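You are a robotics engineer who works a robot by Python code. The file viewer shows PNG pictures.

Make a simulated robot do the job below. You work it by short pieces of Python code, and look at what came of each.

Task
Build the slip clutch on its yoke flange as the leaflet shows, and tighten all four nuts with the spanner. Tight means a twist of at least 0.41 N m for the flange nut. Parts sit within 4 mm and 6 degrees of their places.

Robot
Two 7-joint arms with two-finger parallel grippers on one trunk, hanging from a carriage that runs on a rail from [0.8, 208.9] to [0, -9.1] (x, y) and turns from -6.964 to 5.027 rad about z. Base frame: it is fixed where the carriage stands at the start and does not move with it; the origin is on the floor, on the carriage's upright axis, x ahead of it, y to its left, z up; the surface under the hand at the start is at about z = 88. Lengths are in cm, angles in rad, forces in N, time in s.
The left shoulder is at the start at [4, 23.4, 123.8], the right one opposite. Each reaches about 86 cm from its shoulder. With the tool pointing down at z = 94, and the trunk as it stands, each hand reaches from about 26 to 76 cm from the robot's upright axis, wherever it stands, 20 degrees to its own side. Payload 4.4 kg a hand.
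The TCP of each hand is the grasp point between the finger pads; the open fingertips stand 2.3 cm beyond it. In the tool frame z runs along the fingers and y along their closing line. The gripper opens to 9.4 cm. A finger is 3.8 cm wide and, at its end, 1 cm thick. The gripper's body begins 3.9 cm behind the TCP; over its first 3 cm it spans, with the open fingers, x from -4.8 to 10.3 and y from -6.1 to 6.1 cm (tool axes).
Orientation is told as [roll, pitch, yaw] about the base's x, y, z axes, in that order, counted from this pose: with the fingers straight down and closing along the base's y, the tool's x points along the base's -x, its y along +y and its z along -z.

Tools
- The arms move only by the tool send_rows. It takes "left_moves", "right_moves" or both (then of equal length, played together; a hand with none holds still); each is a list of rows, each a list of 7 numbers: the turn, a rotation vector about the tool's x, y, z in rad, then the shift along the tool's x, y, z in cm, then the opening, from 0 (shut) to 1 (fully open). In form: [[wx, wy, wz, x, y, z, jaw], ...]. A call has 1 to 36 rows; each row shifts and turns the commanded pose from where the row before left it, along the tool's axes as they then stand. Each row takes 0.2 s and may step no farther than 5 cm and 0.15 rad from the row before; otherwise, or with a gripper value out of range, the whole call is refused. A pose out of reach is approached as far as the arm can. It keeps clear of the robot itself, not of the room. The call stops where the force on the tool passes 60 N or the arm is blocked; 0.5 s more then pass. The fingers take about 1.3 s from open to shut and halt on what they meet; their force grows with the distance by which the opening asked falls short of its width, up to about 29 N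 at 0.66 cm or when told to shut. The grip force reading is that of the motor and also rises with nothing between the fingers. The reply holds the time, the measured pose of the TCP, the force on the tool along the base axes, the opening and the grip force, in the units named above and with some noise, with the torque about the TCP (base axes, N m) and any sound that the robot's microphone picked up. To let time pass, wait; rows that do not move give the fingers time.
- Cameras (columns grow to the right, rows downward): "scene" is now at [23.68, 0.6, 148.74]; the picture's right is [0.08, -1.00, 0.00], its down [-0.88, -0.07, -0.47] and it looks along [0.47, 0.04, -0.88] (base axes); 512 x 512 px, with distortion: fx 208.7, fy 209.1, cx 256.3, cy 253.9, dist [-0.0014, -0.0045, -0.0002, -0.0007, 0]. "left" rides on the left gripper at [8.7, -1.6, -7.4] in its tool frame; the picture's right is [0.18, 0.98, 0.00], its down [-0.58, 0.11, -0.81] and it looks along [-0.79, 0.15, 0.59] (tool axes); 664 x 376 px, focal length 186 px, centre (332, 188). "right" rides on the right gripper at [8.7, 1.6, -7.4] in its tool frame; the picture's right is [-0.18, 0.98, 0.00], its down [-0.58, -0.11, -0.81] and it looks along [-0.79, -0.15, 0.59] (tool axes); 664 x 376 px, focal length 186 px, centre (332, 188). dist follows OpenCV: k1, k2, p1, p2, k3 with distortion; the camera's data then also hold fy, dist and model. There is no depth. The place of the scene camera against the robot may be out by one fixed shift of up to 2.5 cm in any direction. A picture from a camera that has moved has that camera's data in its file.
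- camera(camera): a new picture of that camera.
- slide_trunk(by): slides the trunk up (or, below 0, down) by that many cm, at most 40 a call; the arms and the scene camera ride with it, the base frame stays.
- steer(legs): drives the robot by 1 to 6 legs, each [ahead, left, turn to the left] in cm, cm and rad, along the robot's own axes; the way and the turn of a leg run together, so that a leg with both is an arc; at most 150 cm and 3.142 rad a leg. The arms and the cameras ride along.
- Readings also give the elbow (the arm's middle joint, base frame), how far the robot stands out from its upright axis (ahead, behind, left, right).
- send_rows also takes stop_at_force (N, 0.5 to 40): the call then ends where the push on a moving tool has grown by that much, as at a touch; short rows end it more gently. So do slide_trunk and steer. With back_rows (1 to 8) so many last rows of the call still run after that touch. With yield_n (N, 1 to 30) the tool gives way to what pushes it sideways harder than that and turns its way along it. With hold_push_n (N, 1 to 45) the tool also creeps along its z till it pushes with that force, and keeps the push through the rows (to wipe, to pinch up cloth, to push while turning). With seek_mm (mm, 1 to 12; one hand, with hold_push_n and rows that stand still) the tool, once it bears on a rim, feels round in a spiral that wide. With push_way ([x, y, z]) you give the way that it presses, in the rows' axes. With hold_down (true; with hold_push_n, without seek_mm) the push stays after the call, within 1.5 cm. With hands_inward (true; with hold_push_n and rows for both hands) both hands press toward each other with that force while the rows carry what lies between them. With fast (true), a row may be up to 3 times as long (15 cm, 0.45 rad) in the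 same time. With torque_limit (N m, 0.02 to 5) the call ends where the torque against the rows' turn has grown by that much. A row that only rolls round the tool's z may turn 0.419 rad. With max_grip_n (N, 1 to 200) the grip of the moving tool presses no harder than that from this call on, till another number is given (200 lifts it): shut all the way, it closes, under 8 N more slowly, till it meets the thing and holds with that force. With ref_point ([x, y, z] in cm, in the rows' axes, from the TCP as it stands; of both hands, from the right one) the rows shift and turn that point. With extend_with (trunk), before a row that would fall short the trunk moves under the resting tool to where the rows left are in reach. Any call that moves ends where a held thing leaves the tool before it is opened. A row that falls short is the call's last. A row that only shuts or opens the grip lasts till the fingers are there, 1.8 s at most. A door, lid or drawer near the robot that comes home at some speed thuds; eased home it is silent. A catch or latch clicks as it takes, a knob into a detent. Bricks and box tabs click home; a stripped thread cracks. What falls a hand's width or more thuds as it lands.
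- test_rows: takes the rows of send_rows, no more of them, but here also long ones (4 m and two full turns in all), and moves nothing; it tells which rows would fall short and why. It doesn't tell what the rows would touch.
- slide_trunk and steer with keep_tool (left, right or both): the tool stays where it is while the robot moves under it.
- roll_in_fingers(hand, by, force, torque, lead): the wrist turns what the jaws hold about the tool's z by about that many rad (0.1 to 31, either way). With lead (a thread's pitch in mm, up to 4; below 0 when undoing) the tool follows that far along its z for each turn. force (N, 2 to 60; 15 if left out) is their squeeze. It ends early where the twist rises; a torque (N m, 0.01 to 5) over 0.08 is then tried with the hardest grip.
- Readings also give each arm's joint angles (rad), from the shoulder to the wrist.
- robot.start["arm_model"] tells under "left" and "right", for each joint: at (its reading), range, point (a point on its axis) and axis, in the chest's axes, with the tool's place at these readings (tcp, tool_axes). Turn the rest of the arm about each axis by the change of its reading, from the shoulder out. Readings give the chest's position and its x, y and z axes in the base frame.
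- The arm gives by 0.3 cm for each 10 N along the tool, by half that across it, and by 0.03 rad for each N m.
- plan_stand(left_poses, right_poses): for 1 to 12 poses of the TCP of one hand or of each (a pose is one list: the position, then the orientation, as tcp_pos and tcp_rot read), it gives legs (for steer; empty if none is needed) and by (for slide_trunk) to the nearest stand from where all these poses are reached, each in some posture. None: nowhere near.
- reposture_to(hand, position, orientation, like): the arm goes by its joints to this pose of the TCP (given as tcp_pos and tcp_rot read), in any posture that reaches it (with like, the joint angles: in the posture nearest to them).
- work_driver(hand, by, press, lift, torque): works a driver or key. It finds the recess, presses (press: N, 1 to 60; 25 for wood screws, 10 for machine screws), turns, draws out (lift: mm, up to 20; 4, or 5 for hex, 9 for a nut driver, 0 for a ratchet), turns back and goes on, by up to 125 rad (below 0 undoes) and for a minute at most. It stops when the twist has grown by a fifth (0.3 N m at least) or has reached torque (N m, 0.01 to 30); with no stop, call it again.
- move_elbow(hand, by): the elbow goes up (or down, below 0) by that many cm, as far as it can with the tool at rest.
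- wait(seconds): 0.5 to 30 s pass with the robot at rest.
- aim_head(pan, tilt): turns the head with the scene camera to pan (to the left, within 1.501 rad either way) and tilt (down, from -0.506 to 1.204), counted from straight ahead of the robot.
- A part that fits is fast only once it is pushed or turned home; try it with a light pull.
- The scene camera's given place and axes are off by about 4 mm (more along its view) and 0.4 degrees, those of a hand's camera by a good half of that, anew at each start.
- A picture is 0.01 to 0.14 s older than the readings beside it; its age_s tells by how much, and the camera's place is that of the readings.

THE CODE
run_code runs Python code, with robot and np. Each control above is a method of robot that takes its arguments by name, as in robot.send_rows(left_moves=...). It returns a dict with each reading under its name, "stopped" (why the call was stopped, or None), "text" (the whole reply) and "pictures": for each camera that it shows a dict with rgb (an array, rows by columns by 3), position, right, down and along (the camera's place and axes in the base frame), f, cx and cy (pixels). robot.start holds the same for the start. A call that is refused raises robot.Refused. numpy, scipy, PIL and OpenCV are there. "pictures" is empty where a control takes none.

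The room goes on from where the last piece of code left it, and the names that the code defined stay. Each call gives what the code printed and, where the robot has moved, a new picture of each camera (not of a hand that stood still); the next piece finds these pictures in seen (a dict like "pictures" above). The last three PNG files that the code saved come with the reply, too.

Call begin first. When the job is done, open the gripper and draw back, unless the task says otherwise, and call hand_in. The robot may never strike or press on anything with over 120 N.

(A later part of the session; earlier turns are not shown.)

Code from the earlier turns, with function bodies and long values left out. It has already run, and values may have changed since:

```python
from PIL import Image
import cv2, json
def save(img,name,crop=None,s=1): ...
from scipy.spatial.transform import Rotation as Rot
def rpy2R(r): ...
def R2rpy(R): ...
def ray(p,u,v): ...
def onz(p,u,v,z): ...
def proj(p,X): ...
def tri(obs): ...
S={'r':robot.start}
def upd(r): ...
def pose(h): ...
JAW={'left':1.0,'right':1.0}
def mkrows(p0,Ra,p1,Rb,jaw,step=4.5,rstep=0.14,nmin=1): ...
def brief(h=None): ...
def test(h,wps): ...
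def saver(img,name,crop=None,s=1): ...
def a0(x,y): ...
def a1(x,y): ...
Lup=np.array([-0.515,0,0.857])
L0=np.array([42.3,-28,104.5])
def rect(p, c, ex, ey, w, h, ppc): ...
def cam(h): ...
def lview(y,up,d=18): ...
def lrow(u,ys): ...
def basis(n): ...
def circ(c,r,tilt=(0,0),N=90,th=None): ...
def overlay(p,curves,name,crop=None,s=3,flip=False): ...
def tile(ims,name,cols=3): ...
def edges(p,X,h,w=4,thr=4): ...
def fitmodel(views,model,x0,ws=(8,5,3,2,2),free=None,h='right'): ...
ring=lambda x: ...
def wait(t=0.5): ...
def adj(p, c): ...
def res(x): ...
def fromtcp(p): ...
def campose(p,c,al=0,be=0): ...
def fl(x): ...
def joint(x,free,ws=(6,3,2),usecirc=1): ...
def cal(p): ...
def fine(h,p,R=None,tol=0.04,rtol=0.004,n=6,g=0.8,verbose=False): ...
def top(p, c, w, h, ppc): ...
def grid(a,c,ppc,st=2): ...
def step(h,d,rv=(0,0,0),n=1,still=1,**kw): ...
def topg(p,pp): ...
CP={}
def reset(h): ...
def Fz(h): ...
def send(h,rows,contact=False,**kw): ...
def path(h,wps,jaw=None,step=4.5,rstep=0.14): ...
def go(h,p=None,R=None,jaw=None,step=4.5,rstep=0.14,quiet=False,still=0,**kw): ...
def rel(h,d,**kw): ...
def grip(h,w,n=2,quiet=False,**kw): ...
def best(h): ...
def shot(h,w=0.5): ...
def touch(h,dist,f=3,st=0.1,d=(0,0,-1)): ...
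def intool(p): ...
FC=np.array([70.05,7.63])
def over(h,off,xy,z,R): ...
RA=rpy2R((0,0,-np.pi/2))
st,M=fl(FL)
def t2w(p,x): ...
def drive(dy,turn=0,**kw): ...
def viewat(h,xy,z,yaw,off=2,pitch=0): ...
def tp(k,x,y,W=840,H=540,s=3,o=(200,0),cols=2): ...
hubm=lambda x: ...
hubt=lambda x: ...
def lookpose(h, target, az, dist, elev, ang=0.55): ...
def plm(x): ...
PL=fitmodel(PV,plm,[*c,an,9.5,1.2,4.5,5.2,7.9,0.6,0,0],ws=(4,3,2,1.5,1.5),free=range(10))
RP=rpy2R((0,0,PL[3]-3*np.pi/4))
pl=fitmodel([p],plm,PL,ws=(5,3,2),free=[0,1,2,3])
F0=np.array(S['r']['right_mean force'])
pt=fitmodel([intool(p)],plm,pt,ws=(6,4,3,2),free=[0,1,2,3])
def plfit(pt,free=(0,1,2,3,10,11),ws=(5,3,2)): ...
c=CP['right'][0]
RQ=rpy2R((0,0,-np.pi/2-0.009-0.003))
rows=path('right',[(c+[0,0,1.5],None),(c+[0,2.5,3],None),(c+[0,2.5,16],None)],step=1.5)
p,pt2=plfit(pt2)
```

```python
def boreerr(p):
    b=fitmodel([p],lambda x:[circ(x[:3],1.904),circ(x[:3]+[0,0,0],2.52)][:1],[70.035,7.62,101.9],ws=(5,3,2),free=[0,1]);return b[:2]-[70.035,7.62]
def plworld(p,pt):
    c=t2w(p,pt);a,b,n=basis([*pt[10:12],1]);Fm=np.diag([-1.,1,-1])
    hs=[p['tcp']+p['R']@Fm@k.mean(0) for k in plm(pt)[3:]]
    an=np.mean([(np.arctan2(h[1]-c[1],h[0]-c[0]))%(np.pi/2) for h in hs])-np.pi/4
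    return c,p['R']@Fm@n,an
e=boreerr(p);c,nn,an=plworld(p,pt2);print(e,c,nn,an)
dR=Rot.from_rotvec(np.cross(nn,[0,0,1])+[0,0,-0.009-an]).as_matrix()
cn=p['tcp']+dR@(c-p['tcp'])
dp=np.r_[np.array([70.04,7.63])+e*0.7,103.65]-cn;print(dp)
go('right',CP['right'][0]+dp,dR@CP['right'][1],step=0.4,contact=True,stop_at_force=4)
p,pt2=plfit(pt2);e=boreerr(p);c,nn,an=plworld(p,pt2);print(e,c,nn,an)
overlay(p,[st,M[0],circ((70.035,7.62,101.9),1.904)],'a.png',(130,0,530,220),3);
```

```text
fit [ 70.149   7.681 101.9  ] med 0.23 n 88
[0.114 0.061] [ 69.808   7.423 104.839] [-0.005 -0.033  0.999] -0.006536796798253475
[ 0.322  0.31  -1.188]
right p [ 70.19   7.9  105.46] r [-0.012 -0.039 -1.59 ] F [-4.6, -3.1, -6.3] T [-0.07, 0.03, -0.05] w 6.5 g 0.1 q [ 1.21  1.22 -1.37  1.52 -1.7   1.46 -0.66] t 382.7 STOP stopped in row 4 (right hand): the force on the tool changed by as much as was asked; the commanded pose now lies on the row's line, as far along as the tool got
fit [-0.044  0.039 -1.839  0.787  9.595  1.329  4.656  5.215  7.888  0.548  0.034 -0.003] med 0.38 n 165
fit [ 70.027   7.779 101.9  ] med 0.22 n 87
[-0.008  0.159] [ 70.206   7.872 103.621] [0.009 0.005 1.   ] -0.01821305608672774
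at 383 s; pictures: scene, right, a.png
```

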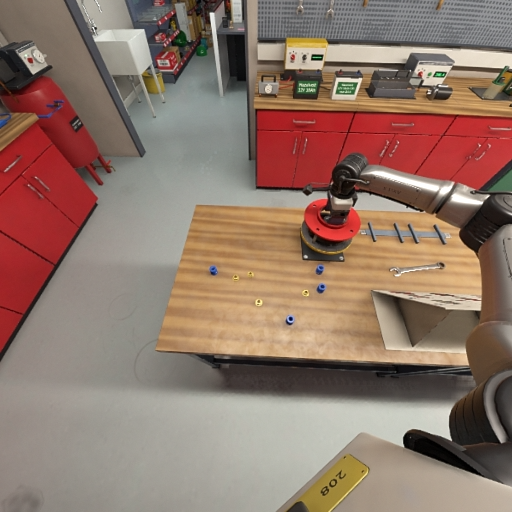

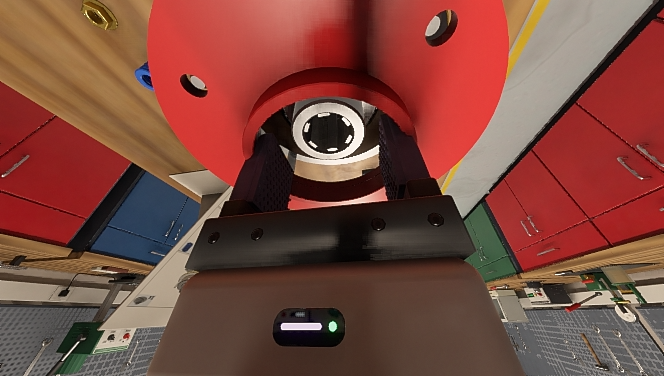

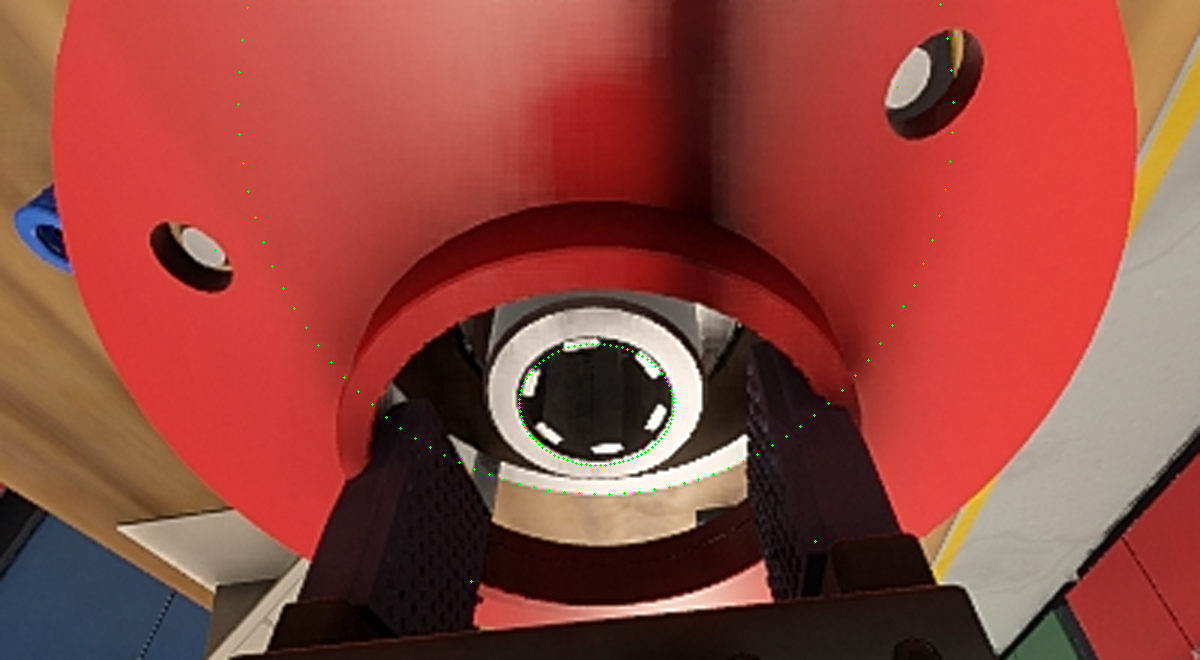

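```python
hs=[p['tcp']+p['R']@np.diag([-1.,1,-1])@k.mean(0) for k in plm(pt2)[3:]]
for z in(102.75,103.0):
    print(onz(p,130+203/3-.33,247/3-.33,z),onz(p,130+908/3-.33,78/3-.33,z))
print(hs[1],hs[2])
dR=Rot.from_rotvec(np.cross(nn,[0,0,1])*0.7+[0,0,0.007]).as_matrix()
go('right',CP['right'][0]+[-0.15,-0.1,0.05],dR@CP['right'][1],contact=True,still=1)
for i in range(3):
    rel('right',(0,0,-0.3),step=0.1,contact=True,stop_at_force=6)
    if S['r']['stopped']: break
p,pt2=plfit(pt2);print(plworld(p,pt2))
save(p,'a.png',(130,0,530,220),3)
```

```text
[ 64.352  13.357 102.75 ] [ 75.817  13.243 102.75 ]
[ 64.549  13.445 103.   ] [ 75.728  13.333 103.   ]
[ 75.884  13.347 103.544] [ 64.731  13.55  103.643]
right p [ 70.07   7.83 105.11] r [-0.007 -0.032 -1.584] F [-2.3, -3.3, -12.6] T [-0.03, 0.05, 0.12] w 6.5 g 0.2 q [ 1.2   1.23 -1.37  1.53 -1.7   1.44 -0.67] t 385.5 
right p [ 69.92   7.91 104.91] r [-0.007 -0.028 -1.583] F [-2.8, -2.1, -12.2] T [-0.08, 0.09, 0.01] w 6.5 g 0.1 q [ 1.19  1.23 -1.37  1.53 -1.7   1.44 -0.66] t 386.4 
right p [ 70.05   7.9  104.4 ] r [-0.007 -0.028 -1.583] F [-1.3, -2.5, -11.9] T [-0.05, 0.06, 0.07] w 6.5 g 0.1 q [ 1.19  1.23 -1.37  1.53 -1.71  1.43 -0.66] t 387.3 
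right p [ 70.     7.93 104.29] r [-0.006 -0.032 -1.582] F [-0.5, -2.2, -12.4] T [0.0, 0.06, 0.16] w 6.5 g 0.1 q [ 1.18  1.23 -1.37  1.53 -1.71  1.42 -0.66] t 388.3 
fit [-0.02   0.054 -1.87   0.789  9.595  1.329  4.656  5.215  7.888  0.548  0.035 -0.005] med 0.34 n 155
(array([ 70.042,   7.889, 102.421]), array([ 0.001, -0.003,  1.   ]), np.float64(-0.007743025416388827))
at 388 s; pictures: scene, right, a.png
```

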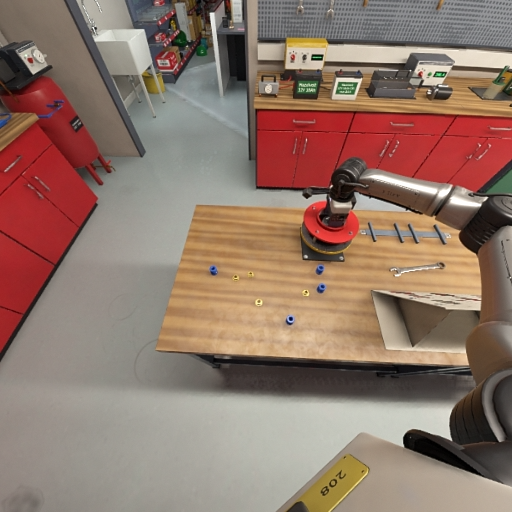

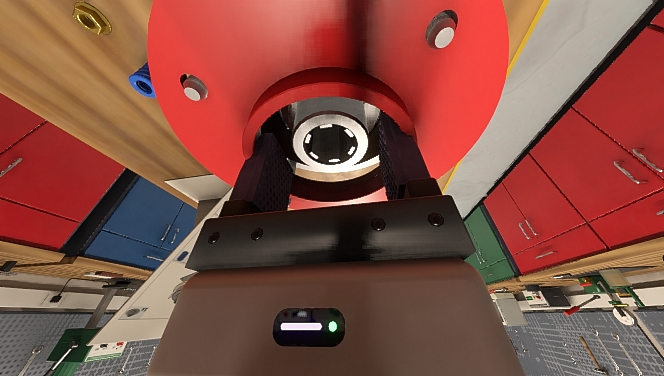

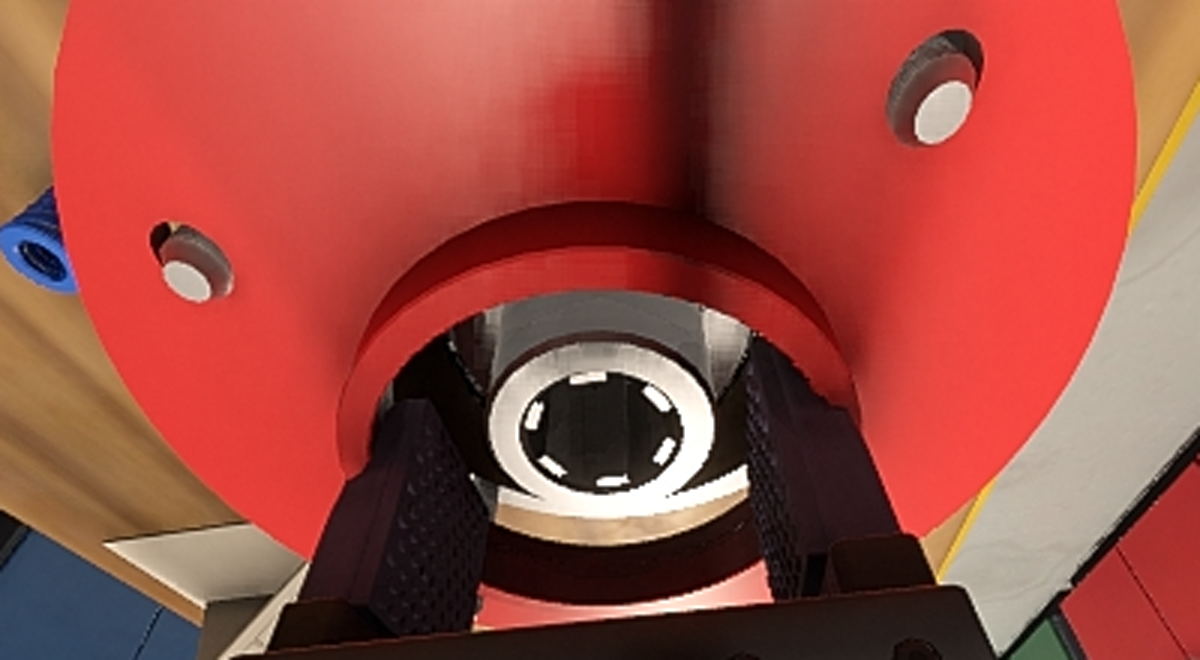

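```python
rel('right',(0,-0.08,-0.3),step=0.15,contact=True,quiet=True)
rel('right',(0,0,-3.0),step=0.25,contact=True,stop_at_force=8)
if not S['r']['stopped']: rel('right',(0,0,-1.3),step=0.1,contact=True,stop_at_force=10)
p,pt2=plfit(pt2);print(plworld(p,pt2))
```

```text
right p [ 69.93   7.8  101.09] r [-0.001 -0.031 -1.581] F [0.8, -1.1, -12.2] T [-0.14, -0.03, 0.07] w 6.47 g 0.1 q [ 1.13  1.2  -1.39  1.5  -1.73  1.35 -0.67] t 394.0 
right p [ 70.18   7.71 100.58] r [-0.004 -0.045 -1.583] F [-7.5, -1.8, 5.4] T [-0.57, 0.1, 0.02] w 6.47 g 0.1 q [ 1.13  1.19 -1.39  1.48 -1.74  1.36 -0.67] t 396.8 
fit [-0.082  0.023 -1.898  0.79   9.595  1.329  4.656  5.215  7.888  0.548  0.037 -0.006] med 0.39 n 146
(array([70.196,  7.706, 98.681]), array([-0.002,  0.008,  1.   ]), np.float64(-0.007847755048840943))
at 397 s; pictures: scene, right
```

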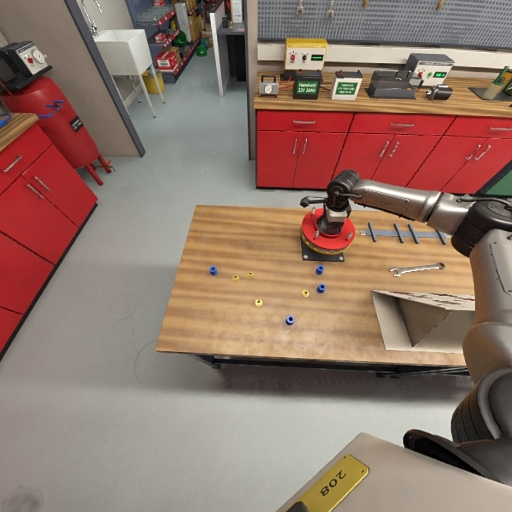

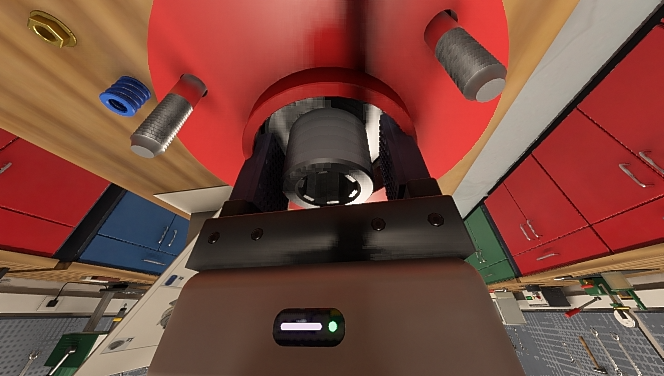

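```python
rel('right',(0.1,0,0.2),contact=True,quiet=True)
grip('right',5.95,n=2)
rel('right',(0,0,2.5),step=0.5,contact=True,stop_at_force=6)
rel('right',(0,0,7),step=2,contact=True);wait();reset('right');grip('right',9.4,n=1,quiet=True)
HV=[viewat('right',FC,112,y,o) for y,o in((-1.57,3),(-3.14,1),(-0.1,4))]
P2=PL.copy();P2[:4]=[70.04,7.63,98.5,np.pi/4-0.009]
P2=fitmodel(HV,lambda x:plm(x)[:3],P2,ws=(4,3,2,1.5),free=[0,1,2,10,11])
tile([overlay(p,plm(P2)[:3]+[st],None,(220,0,440,180),3) for p in HV],'a.png',3)
```

```text
right p [ 70.19   7.87 100.59] r [ 0.    -0.025 -1.581] F [-5.8, -2.3, 4.5] T [-0.01, -0.02, 0.01] w 6.19 g 0.1 q [ 1.12  1.2  -1.39  1.48 -1.73  1.34 -0.68] t 400.9 
right p [ 70.25   7.89 100.75] r [ 0.    -0.027 -1.578] F [-3.3, -0.2, 2.9] T [-0.04, 0.15, 0.01] w 5.9 g 0.6 q [ 1.12  1.2  -1.38  1.48 -1.73  1.35 -0.68] t 401.9 STOP stopped in row 3 (right hand): the force on the tool changed by as much as was asked; the commanded pose now lies on the row's line, as far along as the tool got
right p [ 70.25   7.72 107.75] r [ 0.002 -0.027 -1.578] F [-0.4, -0.2, 0.2] T [0.0, 0.0, 0.03] w 5.92 g 0.0 q [ 1.22  1.24 -1.33  1.55 -1.7   1.5  -0.67] t 403.2 
fit [70.222  7.649 98.597  0.776  9.595  1.329  4.656  5.215  7.888  0.548  0.     0.   ] med 0.25 n 724
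at 415 s; pictures: scene, right, a.png
```

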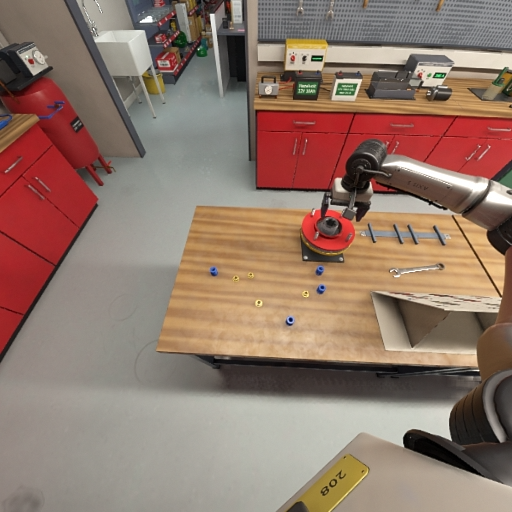

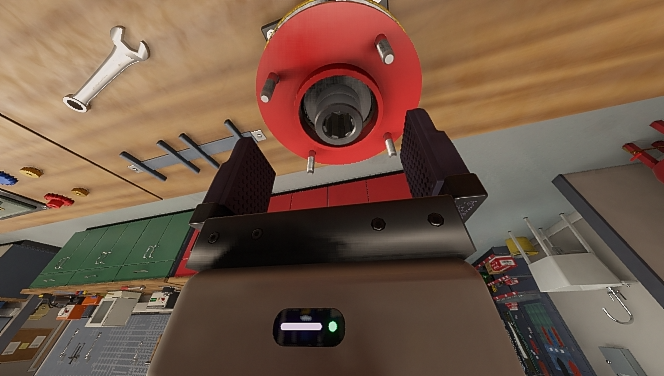

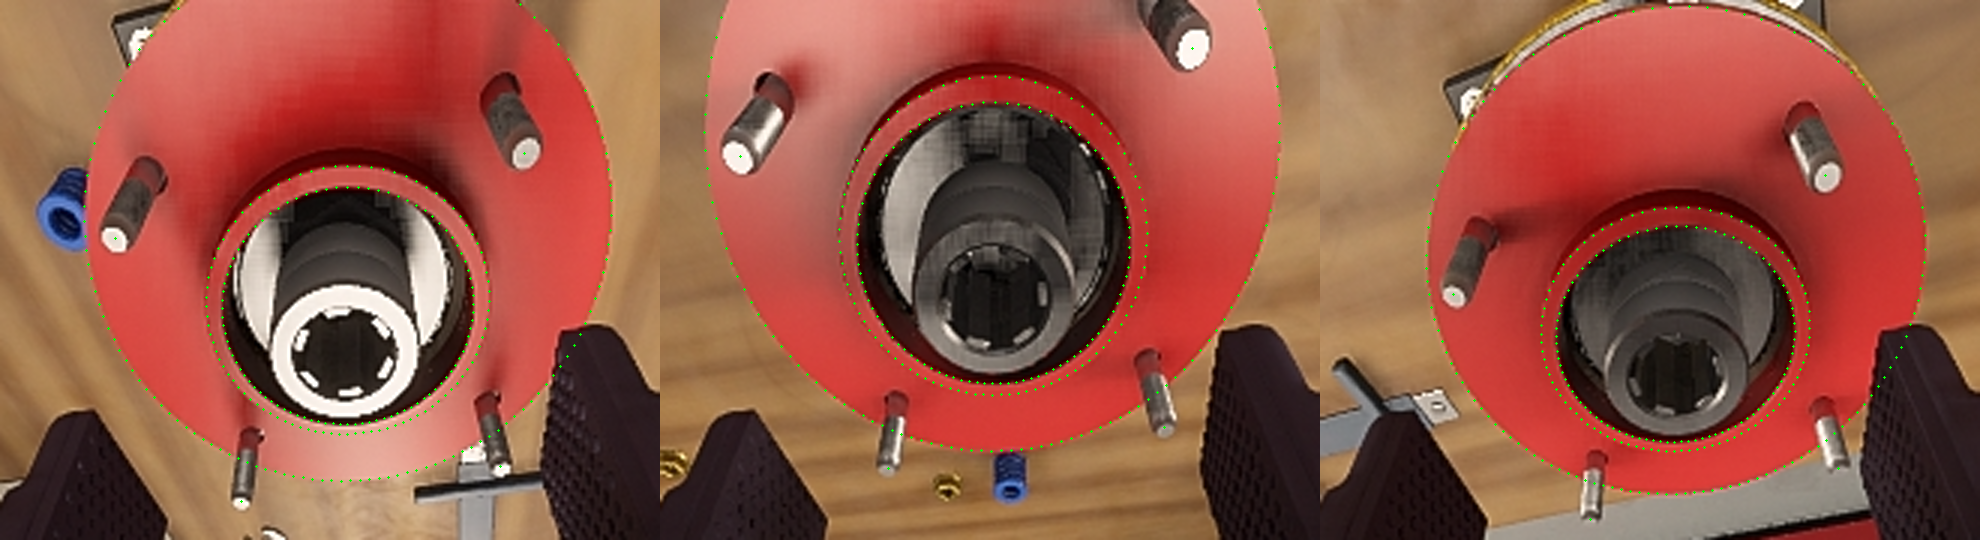

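```python
go('right',(58,14,111),(0,0,-0.8),quiet=True)
SV=[]
for xy,z,y,o in (((53,13),102,-1.57,1),((52,14),102,-0.2,1),((45,25),102,-0.2,1),((45,25),102,-1.57,0),((55,42),102,-1.57,1),((55,42),102,-0.2,1)):
    SV.append(viewat('right',xy,z,y,o));brief('right')
tile([cv2.resize(p['rgb'][0:180,140:520],None,fx=2,fy=2,interpolation=cv2.INTER_CUBIC) for p in SV],'a.png',2)
```

```text
right p [ 52.91  13.87 102.08] r [ 0.002  0.002 -1.572] F [1.0, 0.5, -0.3] T [-0.01, 0.03, -0.01] w 9.41 g 0.0 q [ 0.98  1.29 -1.34  2.12 -1.88  1.37 -0.13] t 418.1 
right p [ 51.15  14.3  102.06] r [ 0.005  0.    -0.2  ] F [0.3, -1.0, 0.1] T [0.01, -0.04, 0.02] w 9.41 g 0.0 q [ 1.06  1.3  -1.44  2.18 -1.89  1.35 -1.44] t 421.0 
right p [ 43.97  25.32 101.88] r [ 0.005  0.    -0.2  ] F [-0.1, 0.5, -0.5] T [0.0, 0.02, 0.03] w 9.41 g 0.0 q [ 1.06  0.96 -1.43  2.23 -1.97  1.52 -1.09] t 422.5 
right p [ 45.12  24.86 101.94] r [ 0.001  0.002 -1.571] F [0.2, 0.7, 0.5] T [-0.01, 0.02, 0.01] w 9.41 g 0.0 q [ 0.94  0.97 -1.28  2.21 -1.99  1.58  0.21] t 425.4 
right p [ 54.96  42.7  101.9 ] r [ 0.003  0.002 -1.569] F [-0.1, -0.2, 0.6] T [-0.01, 0.0, -0.04] w 9.41 g 0.0 q [ 1.13  0.5  -1.29  1.51 -1.96  1.6  -0.03] t 427.3 
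right p [ 54.09  42.18 101.9 ] r [ 0.006 -0.003 -0.198] F [-0.4, -0.2, 0.2] T [0.02, -0.01, -0.01] w 9.41 g 0.0 q [ 1.21  0.54 -1.44  1.56 -1.88  1.51 -1.34] t 430.2
at 430 s; pictures: scene, right, a.png
```

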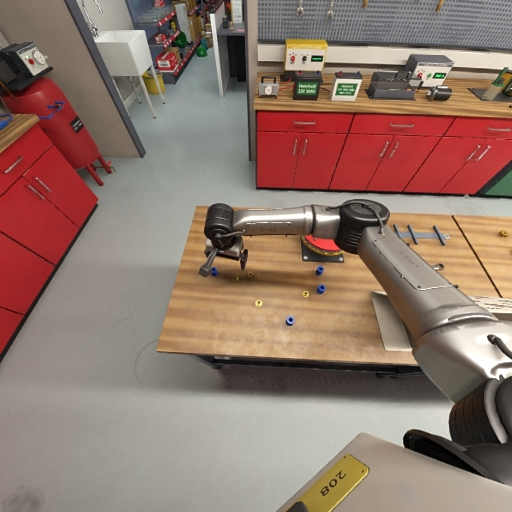

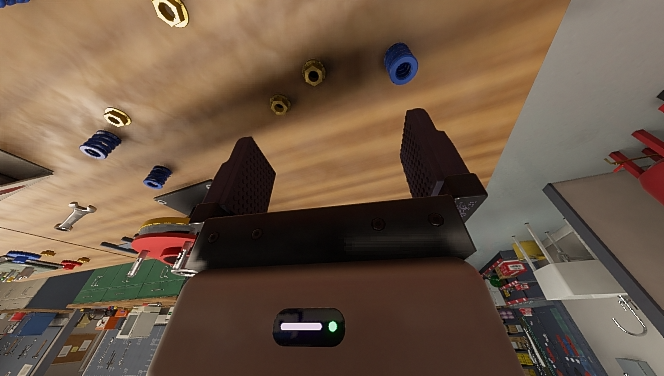

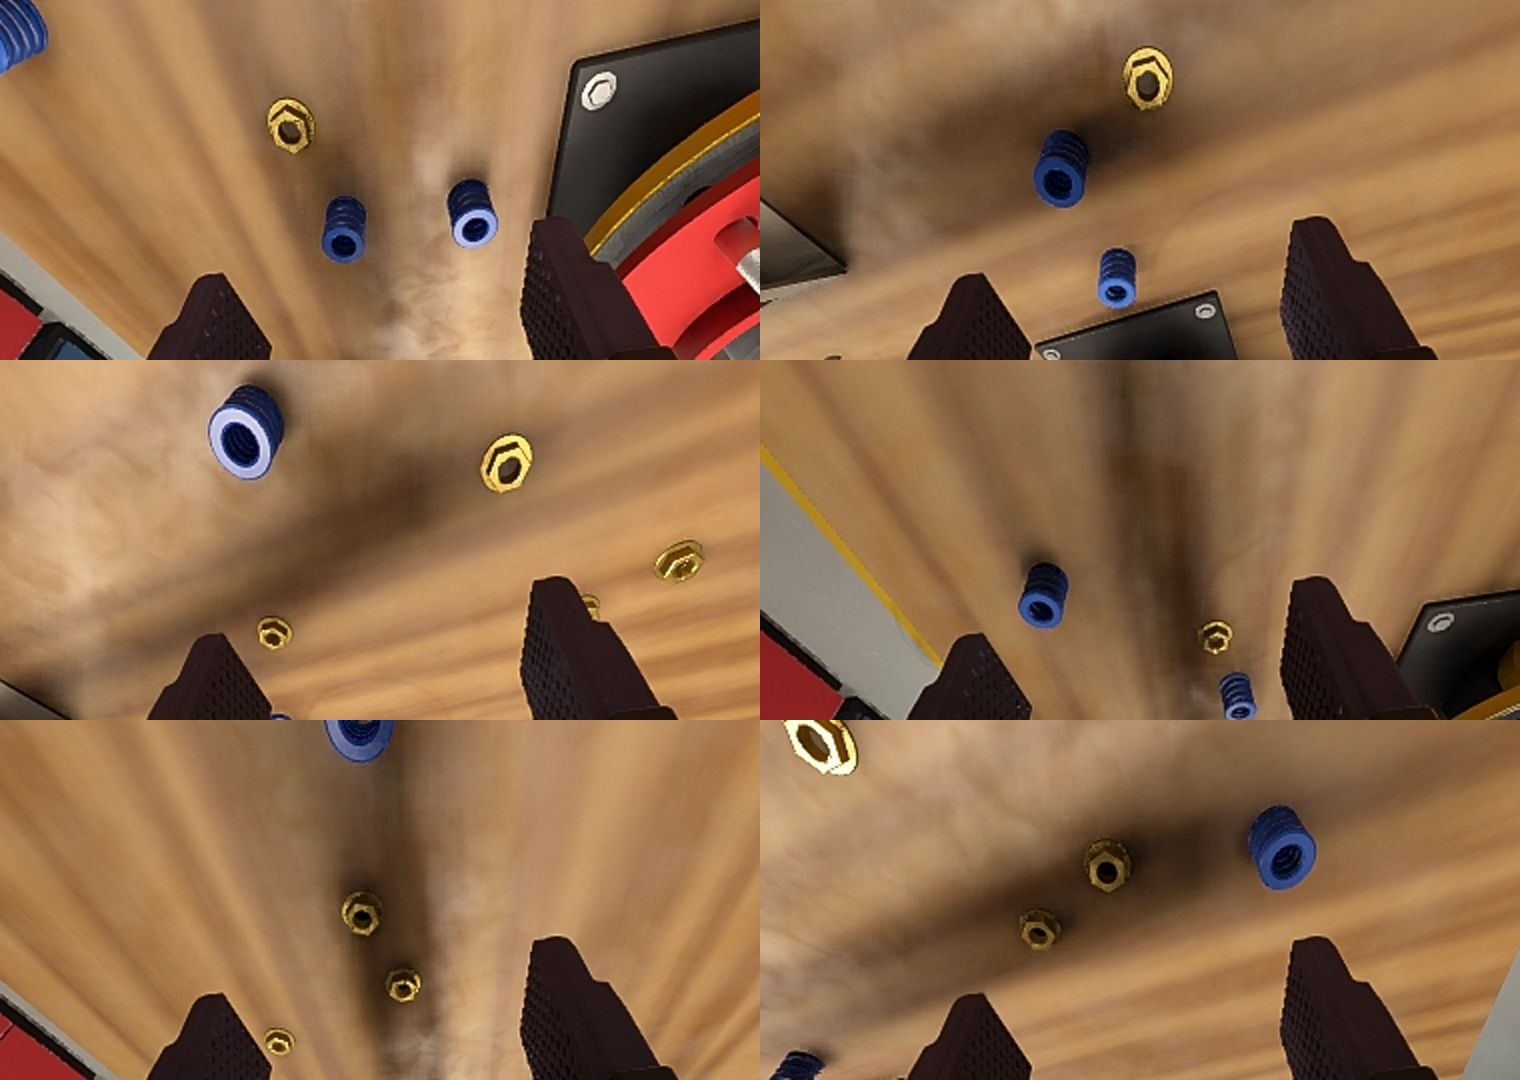

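```python
def sv(k,x,y): return (SV[k],*tp(k,x,y,760,360,2,(140,0)))
SP=[tri([sv(0,344,243),sv(1,1059,183)]),tri([sv(0,475,227),sv(1,1117,290)]),tri([sv(2,240,440),sv(3,1041,607)])]
NU=[tri([sv(0,291,133),sv(1,1148,86),sv(2,274,637),sv(3,1215,641)]),tri([sv(2,508,469),sv(5,812,742)]),tri([sv(4,363,917),sv(5,1108,872)]),tri([sv(4,404,989),sv(5,1040,933)])]
for a in SP+NU: print(a)
SP=[a[0] for a in SP];NU=[a[0] for a in NU]
SP.append(onz(*sv(5,1286,858),SP[0][2]));print(SP[-1])
spm=lambda x:[circ(x[:3],x[3],N=40),circ(x[:3],x[4],N=30)]
s0=fitmodel(SV[:2],spm,[*SP[0],1.2,0.62],ws=(2,2,1.5))
s1=fitmodel(SV[:2],spm,[*SP[1],1.2,0.62],ws=(2,2,1.5))
s2=fitmodel(SV[2:4],spm,[*SP[2],1.2,0.62],ws=(2,2,1.5))
tile([overlay(SV[k],spm(s),None,None,8) for k,s in((0,s0),(1,s0),(0,s1),(2,s2),(3,s2))],'a.png',3)
```

```text
(array([50.089, 10.258, 90.809]), [0.031, 0.031])
(array([57.516,  9.858, 90.81 ]), [0.019, 0.019])
(array([38.484, 21.444, 90.479]), [0.114, 0.114])
(array([48.635, 15.557, 88.808]), [0.102, 0.111, 0.149, 0.045])
(array([44.469, 31.751, 88.907]), [0.086, 0.086])
(array([53.529, 40.593, 88.644]), [0.002, 0.002])
(array([55.061, 35.227, 88.629]), [0.088, 0.088])
[55.343 48.903 90.809]
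fit [50.042 10.246 91.048  1.205  0.716] med 0.23 n 130
fit [57.475  9.837 91.044  1.166  0.71 ] med 0.27 n 128
fit [38.489 21.505 90.87   1.194  0.631] med 0.33 n 87
at 430 s; pictures: a.png
```

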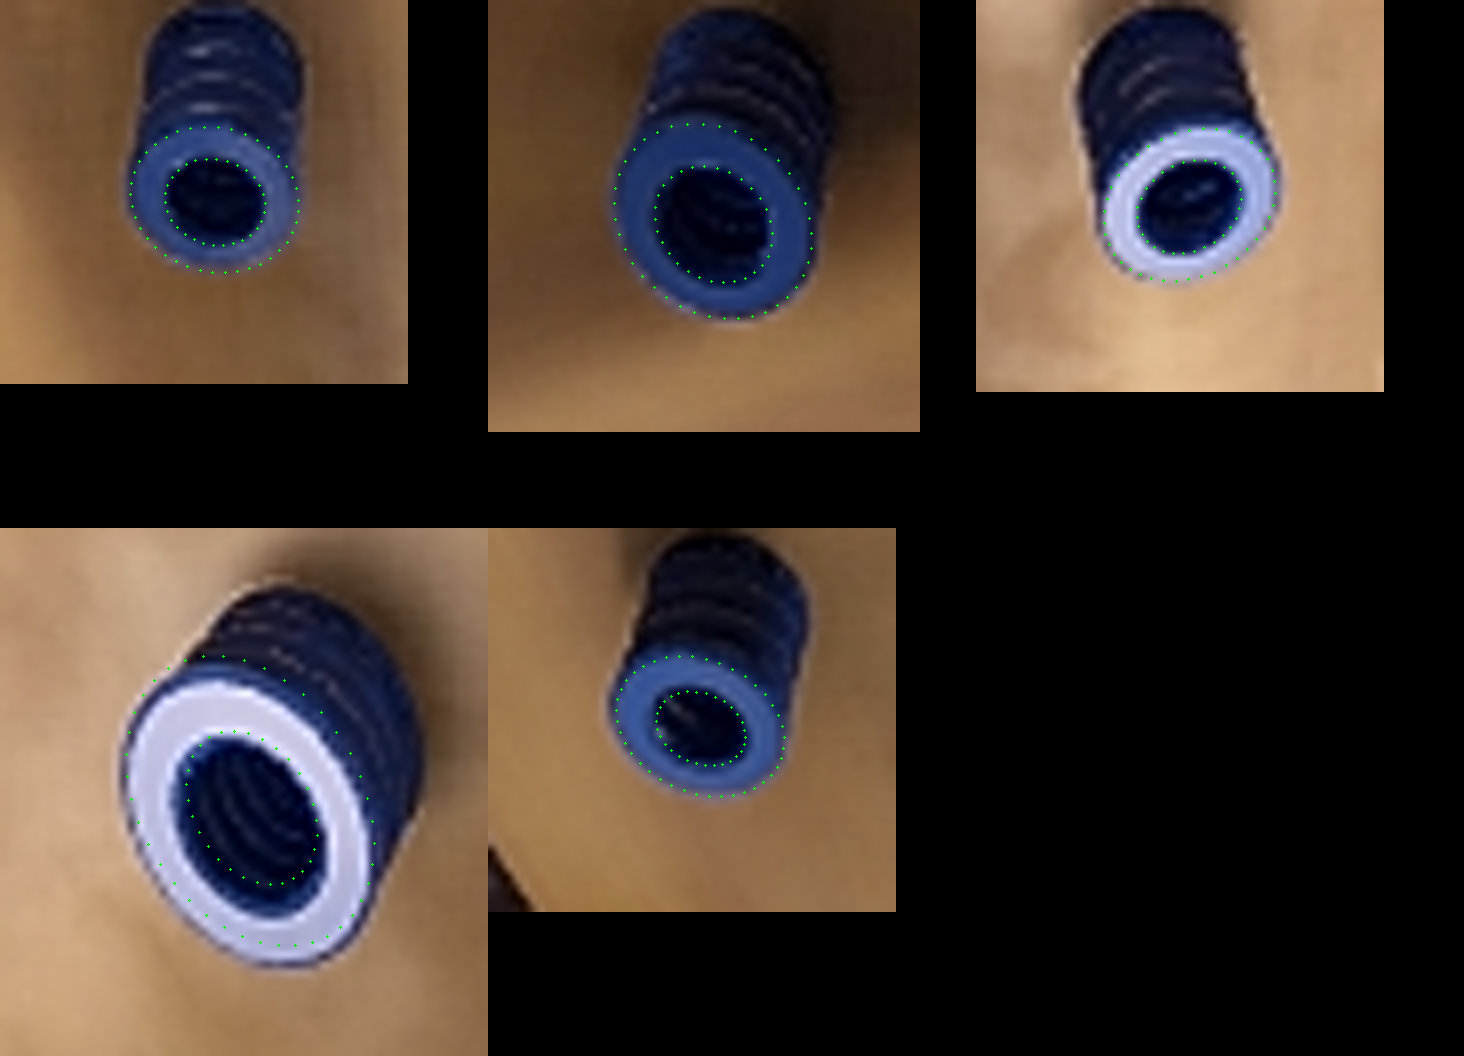

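```python
ZS=91.04
def blue(p,near,z):
    a=p['rgb'].astype(int);m=((a[...,2]>a[...,0]+18)&(a[...,2]>a[...,1]+8)).astype(np.uint8)
    u,v=proj(p,[*near,z])[0];return m[int(v)-12:int(v)+13,int(u)-12:int(u)+13].mean()
def sptop(p,x0,free=(0,1)):
    return fitmodel([dict(p,h='none')],spm,[*x0,1.19,0.70],ws=(6,4,3,2),free=free)
def sp_hover(xy,R):
    go('right',(*xy,max(CP['right'][0][2],102)),R,jaw=4.4/9.4,quiet=True)
    go('right',(*xy,95),R,step=2,quiet=True)
    p=shot('right');s=sptop(p,(*xy,ZS));print('blue',blue(p,xy,ZS))
    return s,overlay(p,spm(s),None,(270,60,400,190),5)
s,a=sp_hover(s0[:2],RA);Image.fromarray(a).save('a.png')
```

```text
fit [49.963 10.149 91.04   1.19   0.7  ] med 0.45 n 67
blue 0.9328
at 434 s; pictures: scene, right, a.png
```

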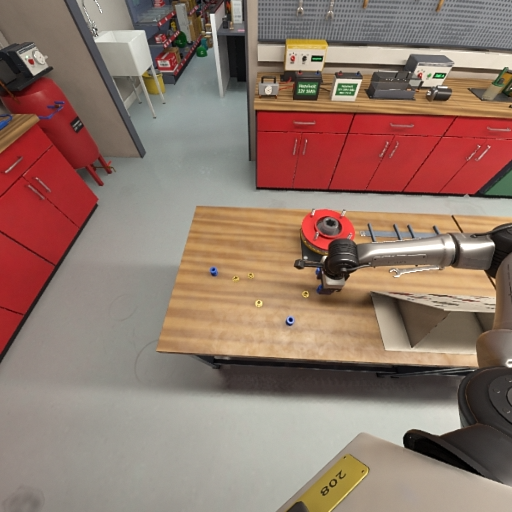

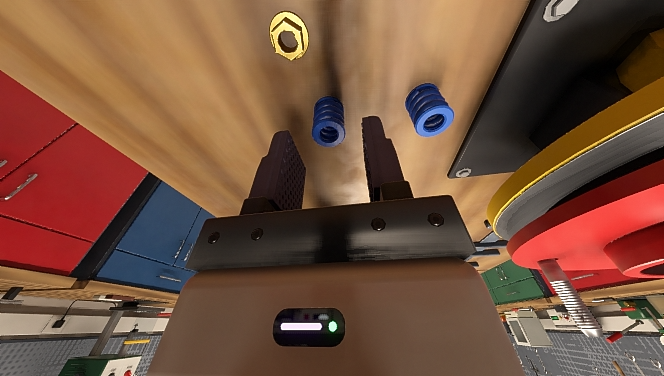

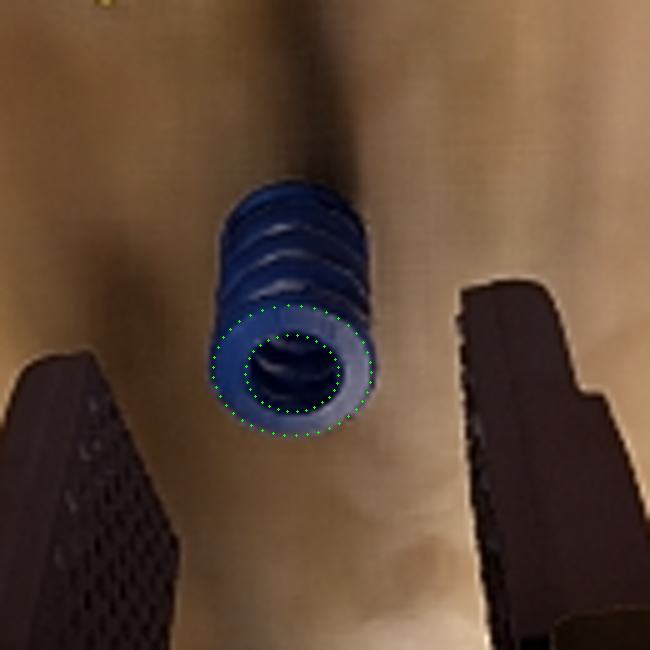

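```python
def sp_grab(xy,R):
    r=go('right',(*xy,91.8),R,step=0.4,stop_at_force=3,quiet=True);assert not r['stopped']
    grip('right',0,n=2,max_grip_n=14);assert S['r']['right_width']>2
    rel('right',(0,0,2),step=0.7,quiet=True)
    p=shot('right');q=intool(p)
    s=fitmodel([dict(q,h='none')],spm,[0,0,-0.76,1.22,0.70],ws=(6,4,3,2),free=[0,1])
    return s,overlay(q,spm(s),None,(270,60,400,190),5)
sh,a=sp_grab((s[:2]+s0[:2])/2,RA)
print(st)
def stud_hover(j,off,R,z):
    rel('right',(0,0,110-CP['right'][0][2]),step=3,quiet=True)
    go('right',over('right',off,st[j,:2],110,R),R,step=3,quiet=True)
    go('right',over('right',off,st[j,:2],z,R),R,step=1,quiet=True)
    p=shot('right')
    t=fitmodel([dict(p,h='none')],lambda x:[circ(x[:3],x[3],N=30)],[*st[j,:2],102.85,0.33],ws=(4,3,2),free=[0,1])
    return p,t,overlay(p,[circ(t[:3],t[3],N=16),circ((*st[j,:2],102.85),0.5,N=8)],None,(270,40,400,170),5)
offs=np.array([-sh[0],0,0.76])
p,t,b=stud_hover(1,offs,RA,108.6)
tile([a,b],'a.png')
```

```text
right p [49.96 10.22 92.05] r [-0.001  0.002 -1.57 ] F [1.1, -0.7, -0.3] T [0.0, 0.0, 0.0] w 2.43 g 12.9 q [ 0.74  1.29 -1.39  2.06 -2.09  1.14 -0.12] t 437.8 
fit [-0.021 -0.049 -0.76   1.22   0.7  ] med 0.67 n 66
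[[ 64.418   2.094 102.749]
 [ 75.591   1.994 102.749]
 [ 75.691  13.166 102.749]
 [ 64.519  13.266 102.749]]
fit [ 75.564   1.907 102.85    0.33 ] med 0.58 n 19
at 445 s; pictures: scene, right, a.png
```

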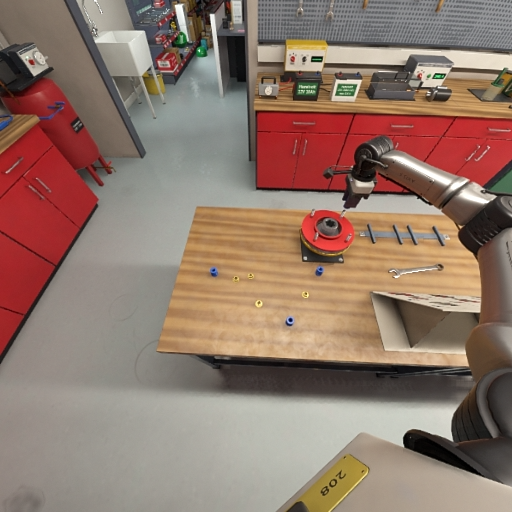

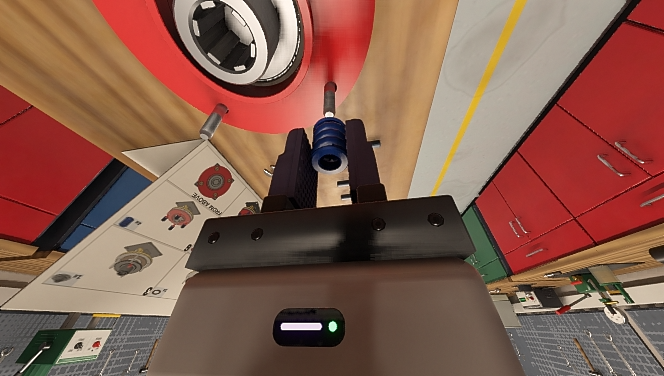

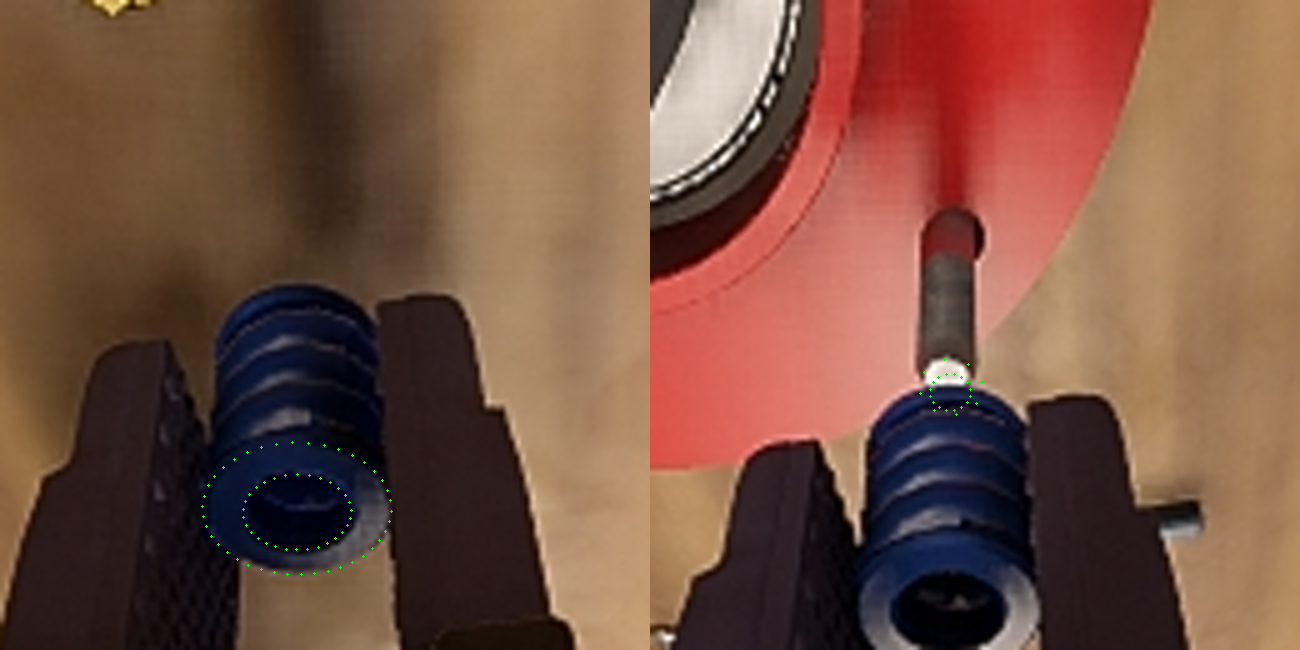

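```python
print(CP['right'][0],pose('right')[0])
r=rel('right',(0,0.06,-1.3),step=0.7,quiet=True)
r=go('right',CP['right'][0]*[1,1,0]+[0,0,101.9],step=0.15,stop_at_force=4)
p=shot('right');save(p,'a.png',(230,40,430,200),5)
```

```text
[ 75.593   1.97  108.596] [ 75.61   1.93 108.57]
right p [ 75.76   2.11 102.46] r [ 0.001 -0.003 -1.568] F [-0.6, -0.2, -0.3] T [-0.01, 0.0, 0.01] w 2.42 g 13.3 q [ 1.02  1.18 -1.17  1.23 -1.73  1.4  -0.96] t 453.0 STOP stopped in row 35 (right hand): the force on the tool changed by as much as was asked; the commanded pose now lies on the row's line, as far along as the tool got
at 453 s; pictures: scene, right, a.png
```

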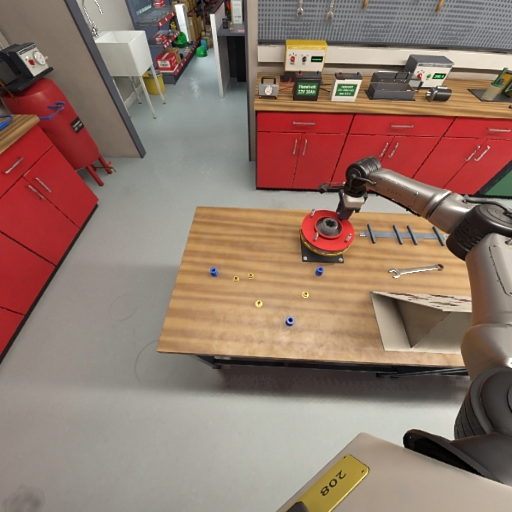

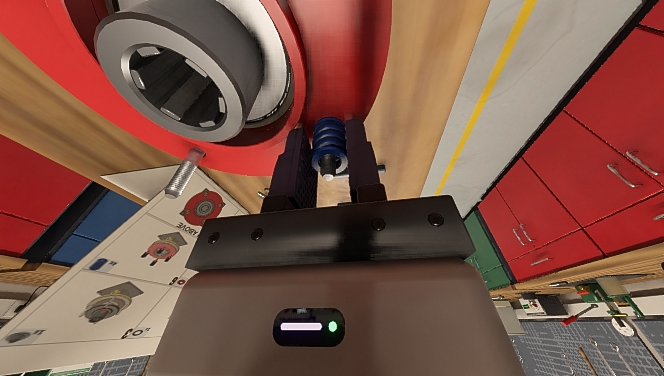

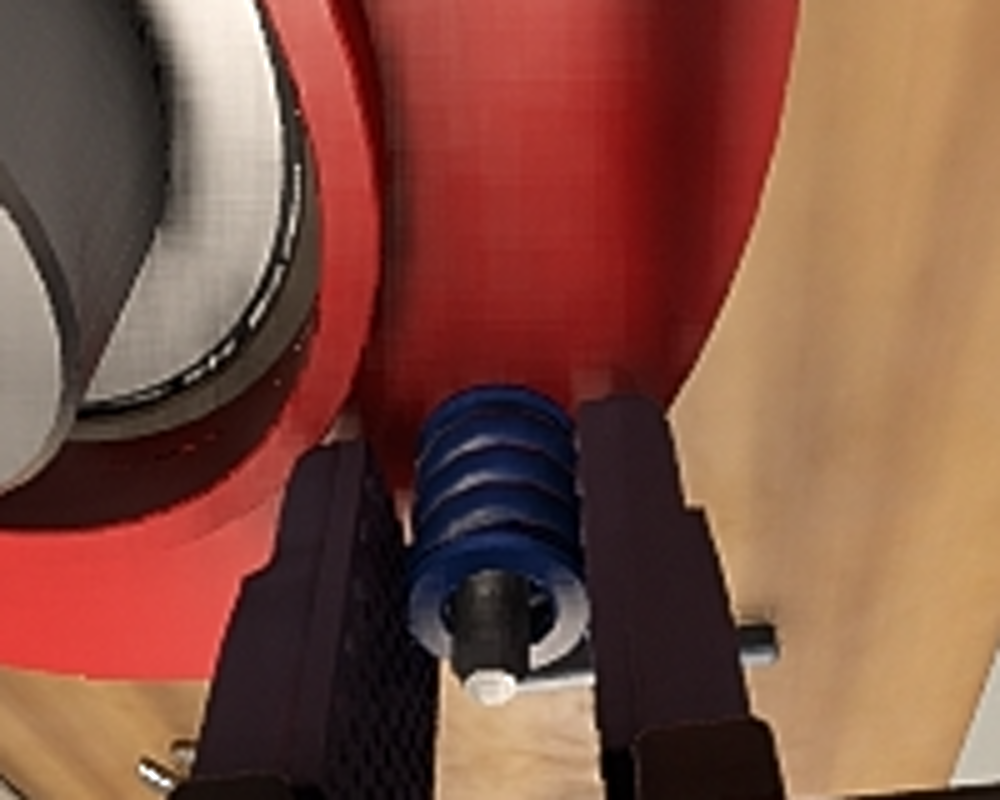

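```python
def sp_release():
    grip('right',3.6,n=2,quiet=True)
    r=rel('right',(0,0,3.5),step=0.7,stop_at_force=4,quiet=True);assert not r['stopped']
    rel('right',(0,0,110-CP['right'][0][2]),step=2,quiet=True)
sp_release()
go('right',(52,16,110),RA,quiet=True)
test('right',[((*s2[:2],102),RA),((*s2[:2],91.8),RA)])
go('right',(*s2[:2],103),RA,quiet=True)
s,a=sp_hover(s2[:2],RA);Image.fromarray(a).save('a.png');brief('right');print(S['r']['right_elbow'])
```

```text
every row is in reach
fit [38.652 21.51  91.04   1.19   0.7  ] med 0.37 n 68
blue 0.6848
right p [38.55 21.57 94.97] r [ 0.001 -0.001 -1.569] F [-0.5, 0.2, 0.1] T [-0.03, 0.02, -0.02] w 4.41 g 0.1 q [ 0.76  0.98 -1.4   2.3  -2.24  1.48  0.33] t 462.6 
[46.79, -9.76, 116.02]
at 463 s; pictures: scene, right, a.png
```

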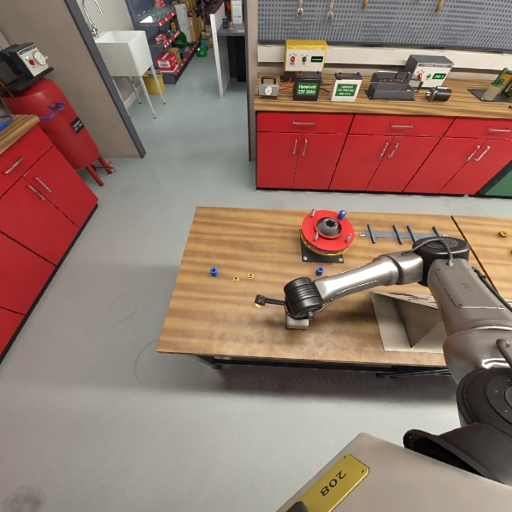

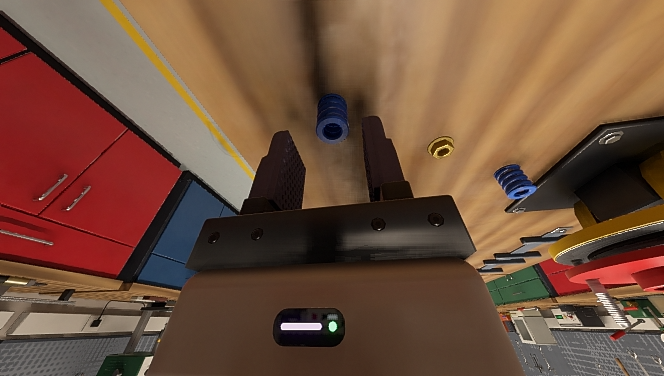

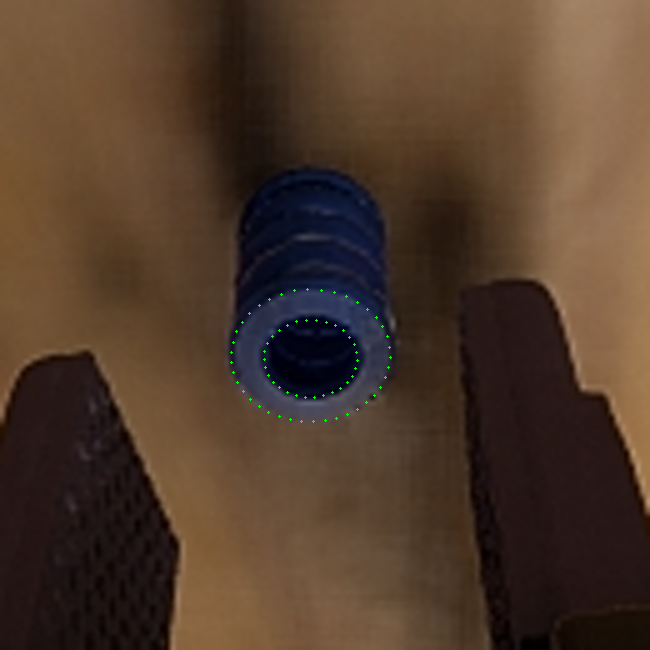

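```python
rel('right',(0,0,3),quiet=True)
r=upd(robot.move_elbow(hand='right',by=12));wait();brief('right');print(r['stopped'],S['r']['right_elbow'],CP['right'][0])
def clear():
    r=S['r'];ch=np.array(r['chest position']);A=np.array(r['chest axes']);sh=ch+4*A[0]-23.4*A[1];el=np.array(r['right_elbow']);p,R=pose('right');wr=p-16.2*R[:,2]
    pts=np.vstack([np.linspace(sh,el,15),np.linspace(el,wr,15)])
    Y,U=np.meshgrid(np.linspace(-49,-7,22),np.linspace(-19,12,16));L=L0+U.reshape(-1,1)*Lup;L[:,1]=Y.ravel()
    return round(float(np.linalg.norm(pts[:,None]-L[None],axis=2).min()),1)
print(clear())
```

```text
right p [38.66 21.84 98.28] r [ 0.001 -0.001 -1.567] F [-0.3, -0.3, 0.0] T [-0.02, 0.0, 0.02] w 4.41 g 0.0 q [ 1.5   0.92 -2.18  2.35 -2.11  1.15  0.59] t 465.5 
None [52.7, -3.75, 129.05] [38.524 21.575 98.04 ]
17.3
at 466 s; pictures: scene, right
```

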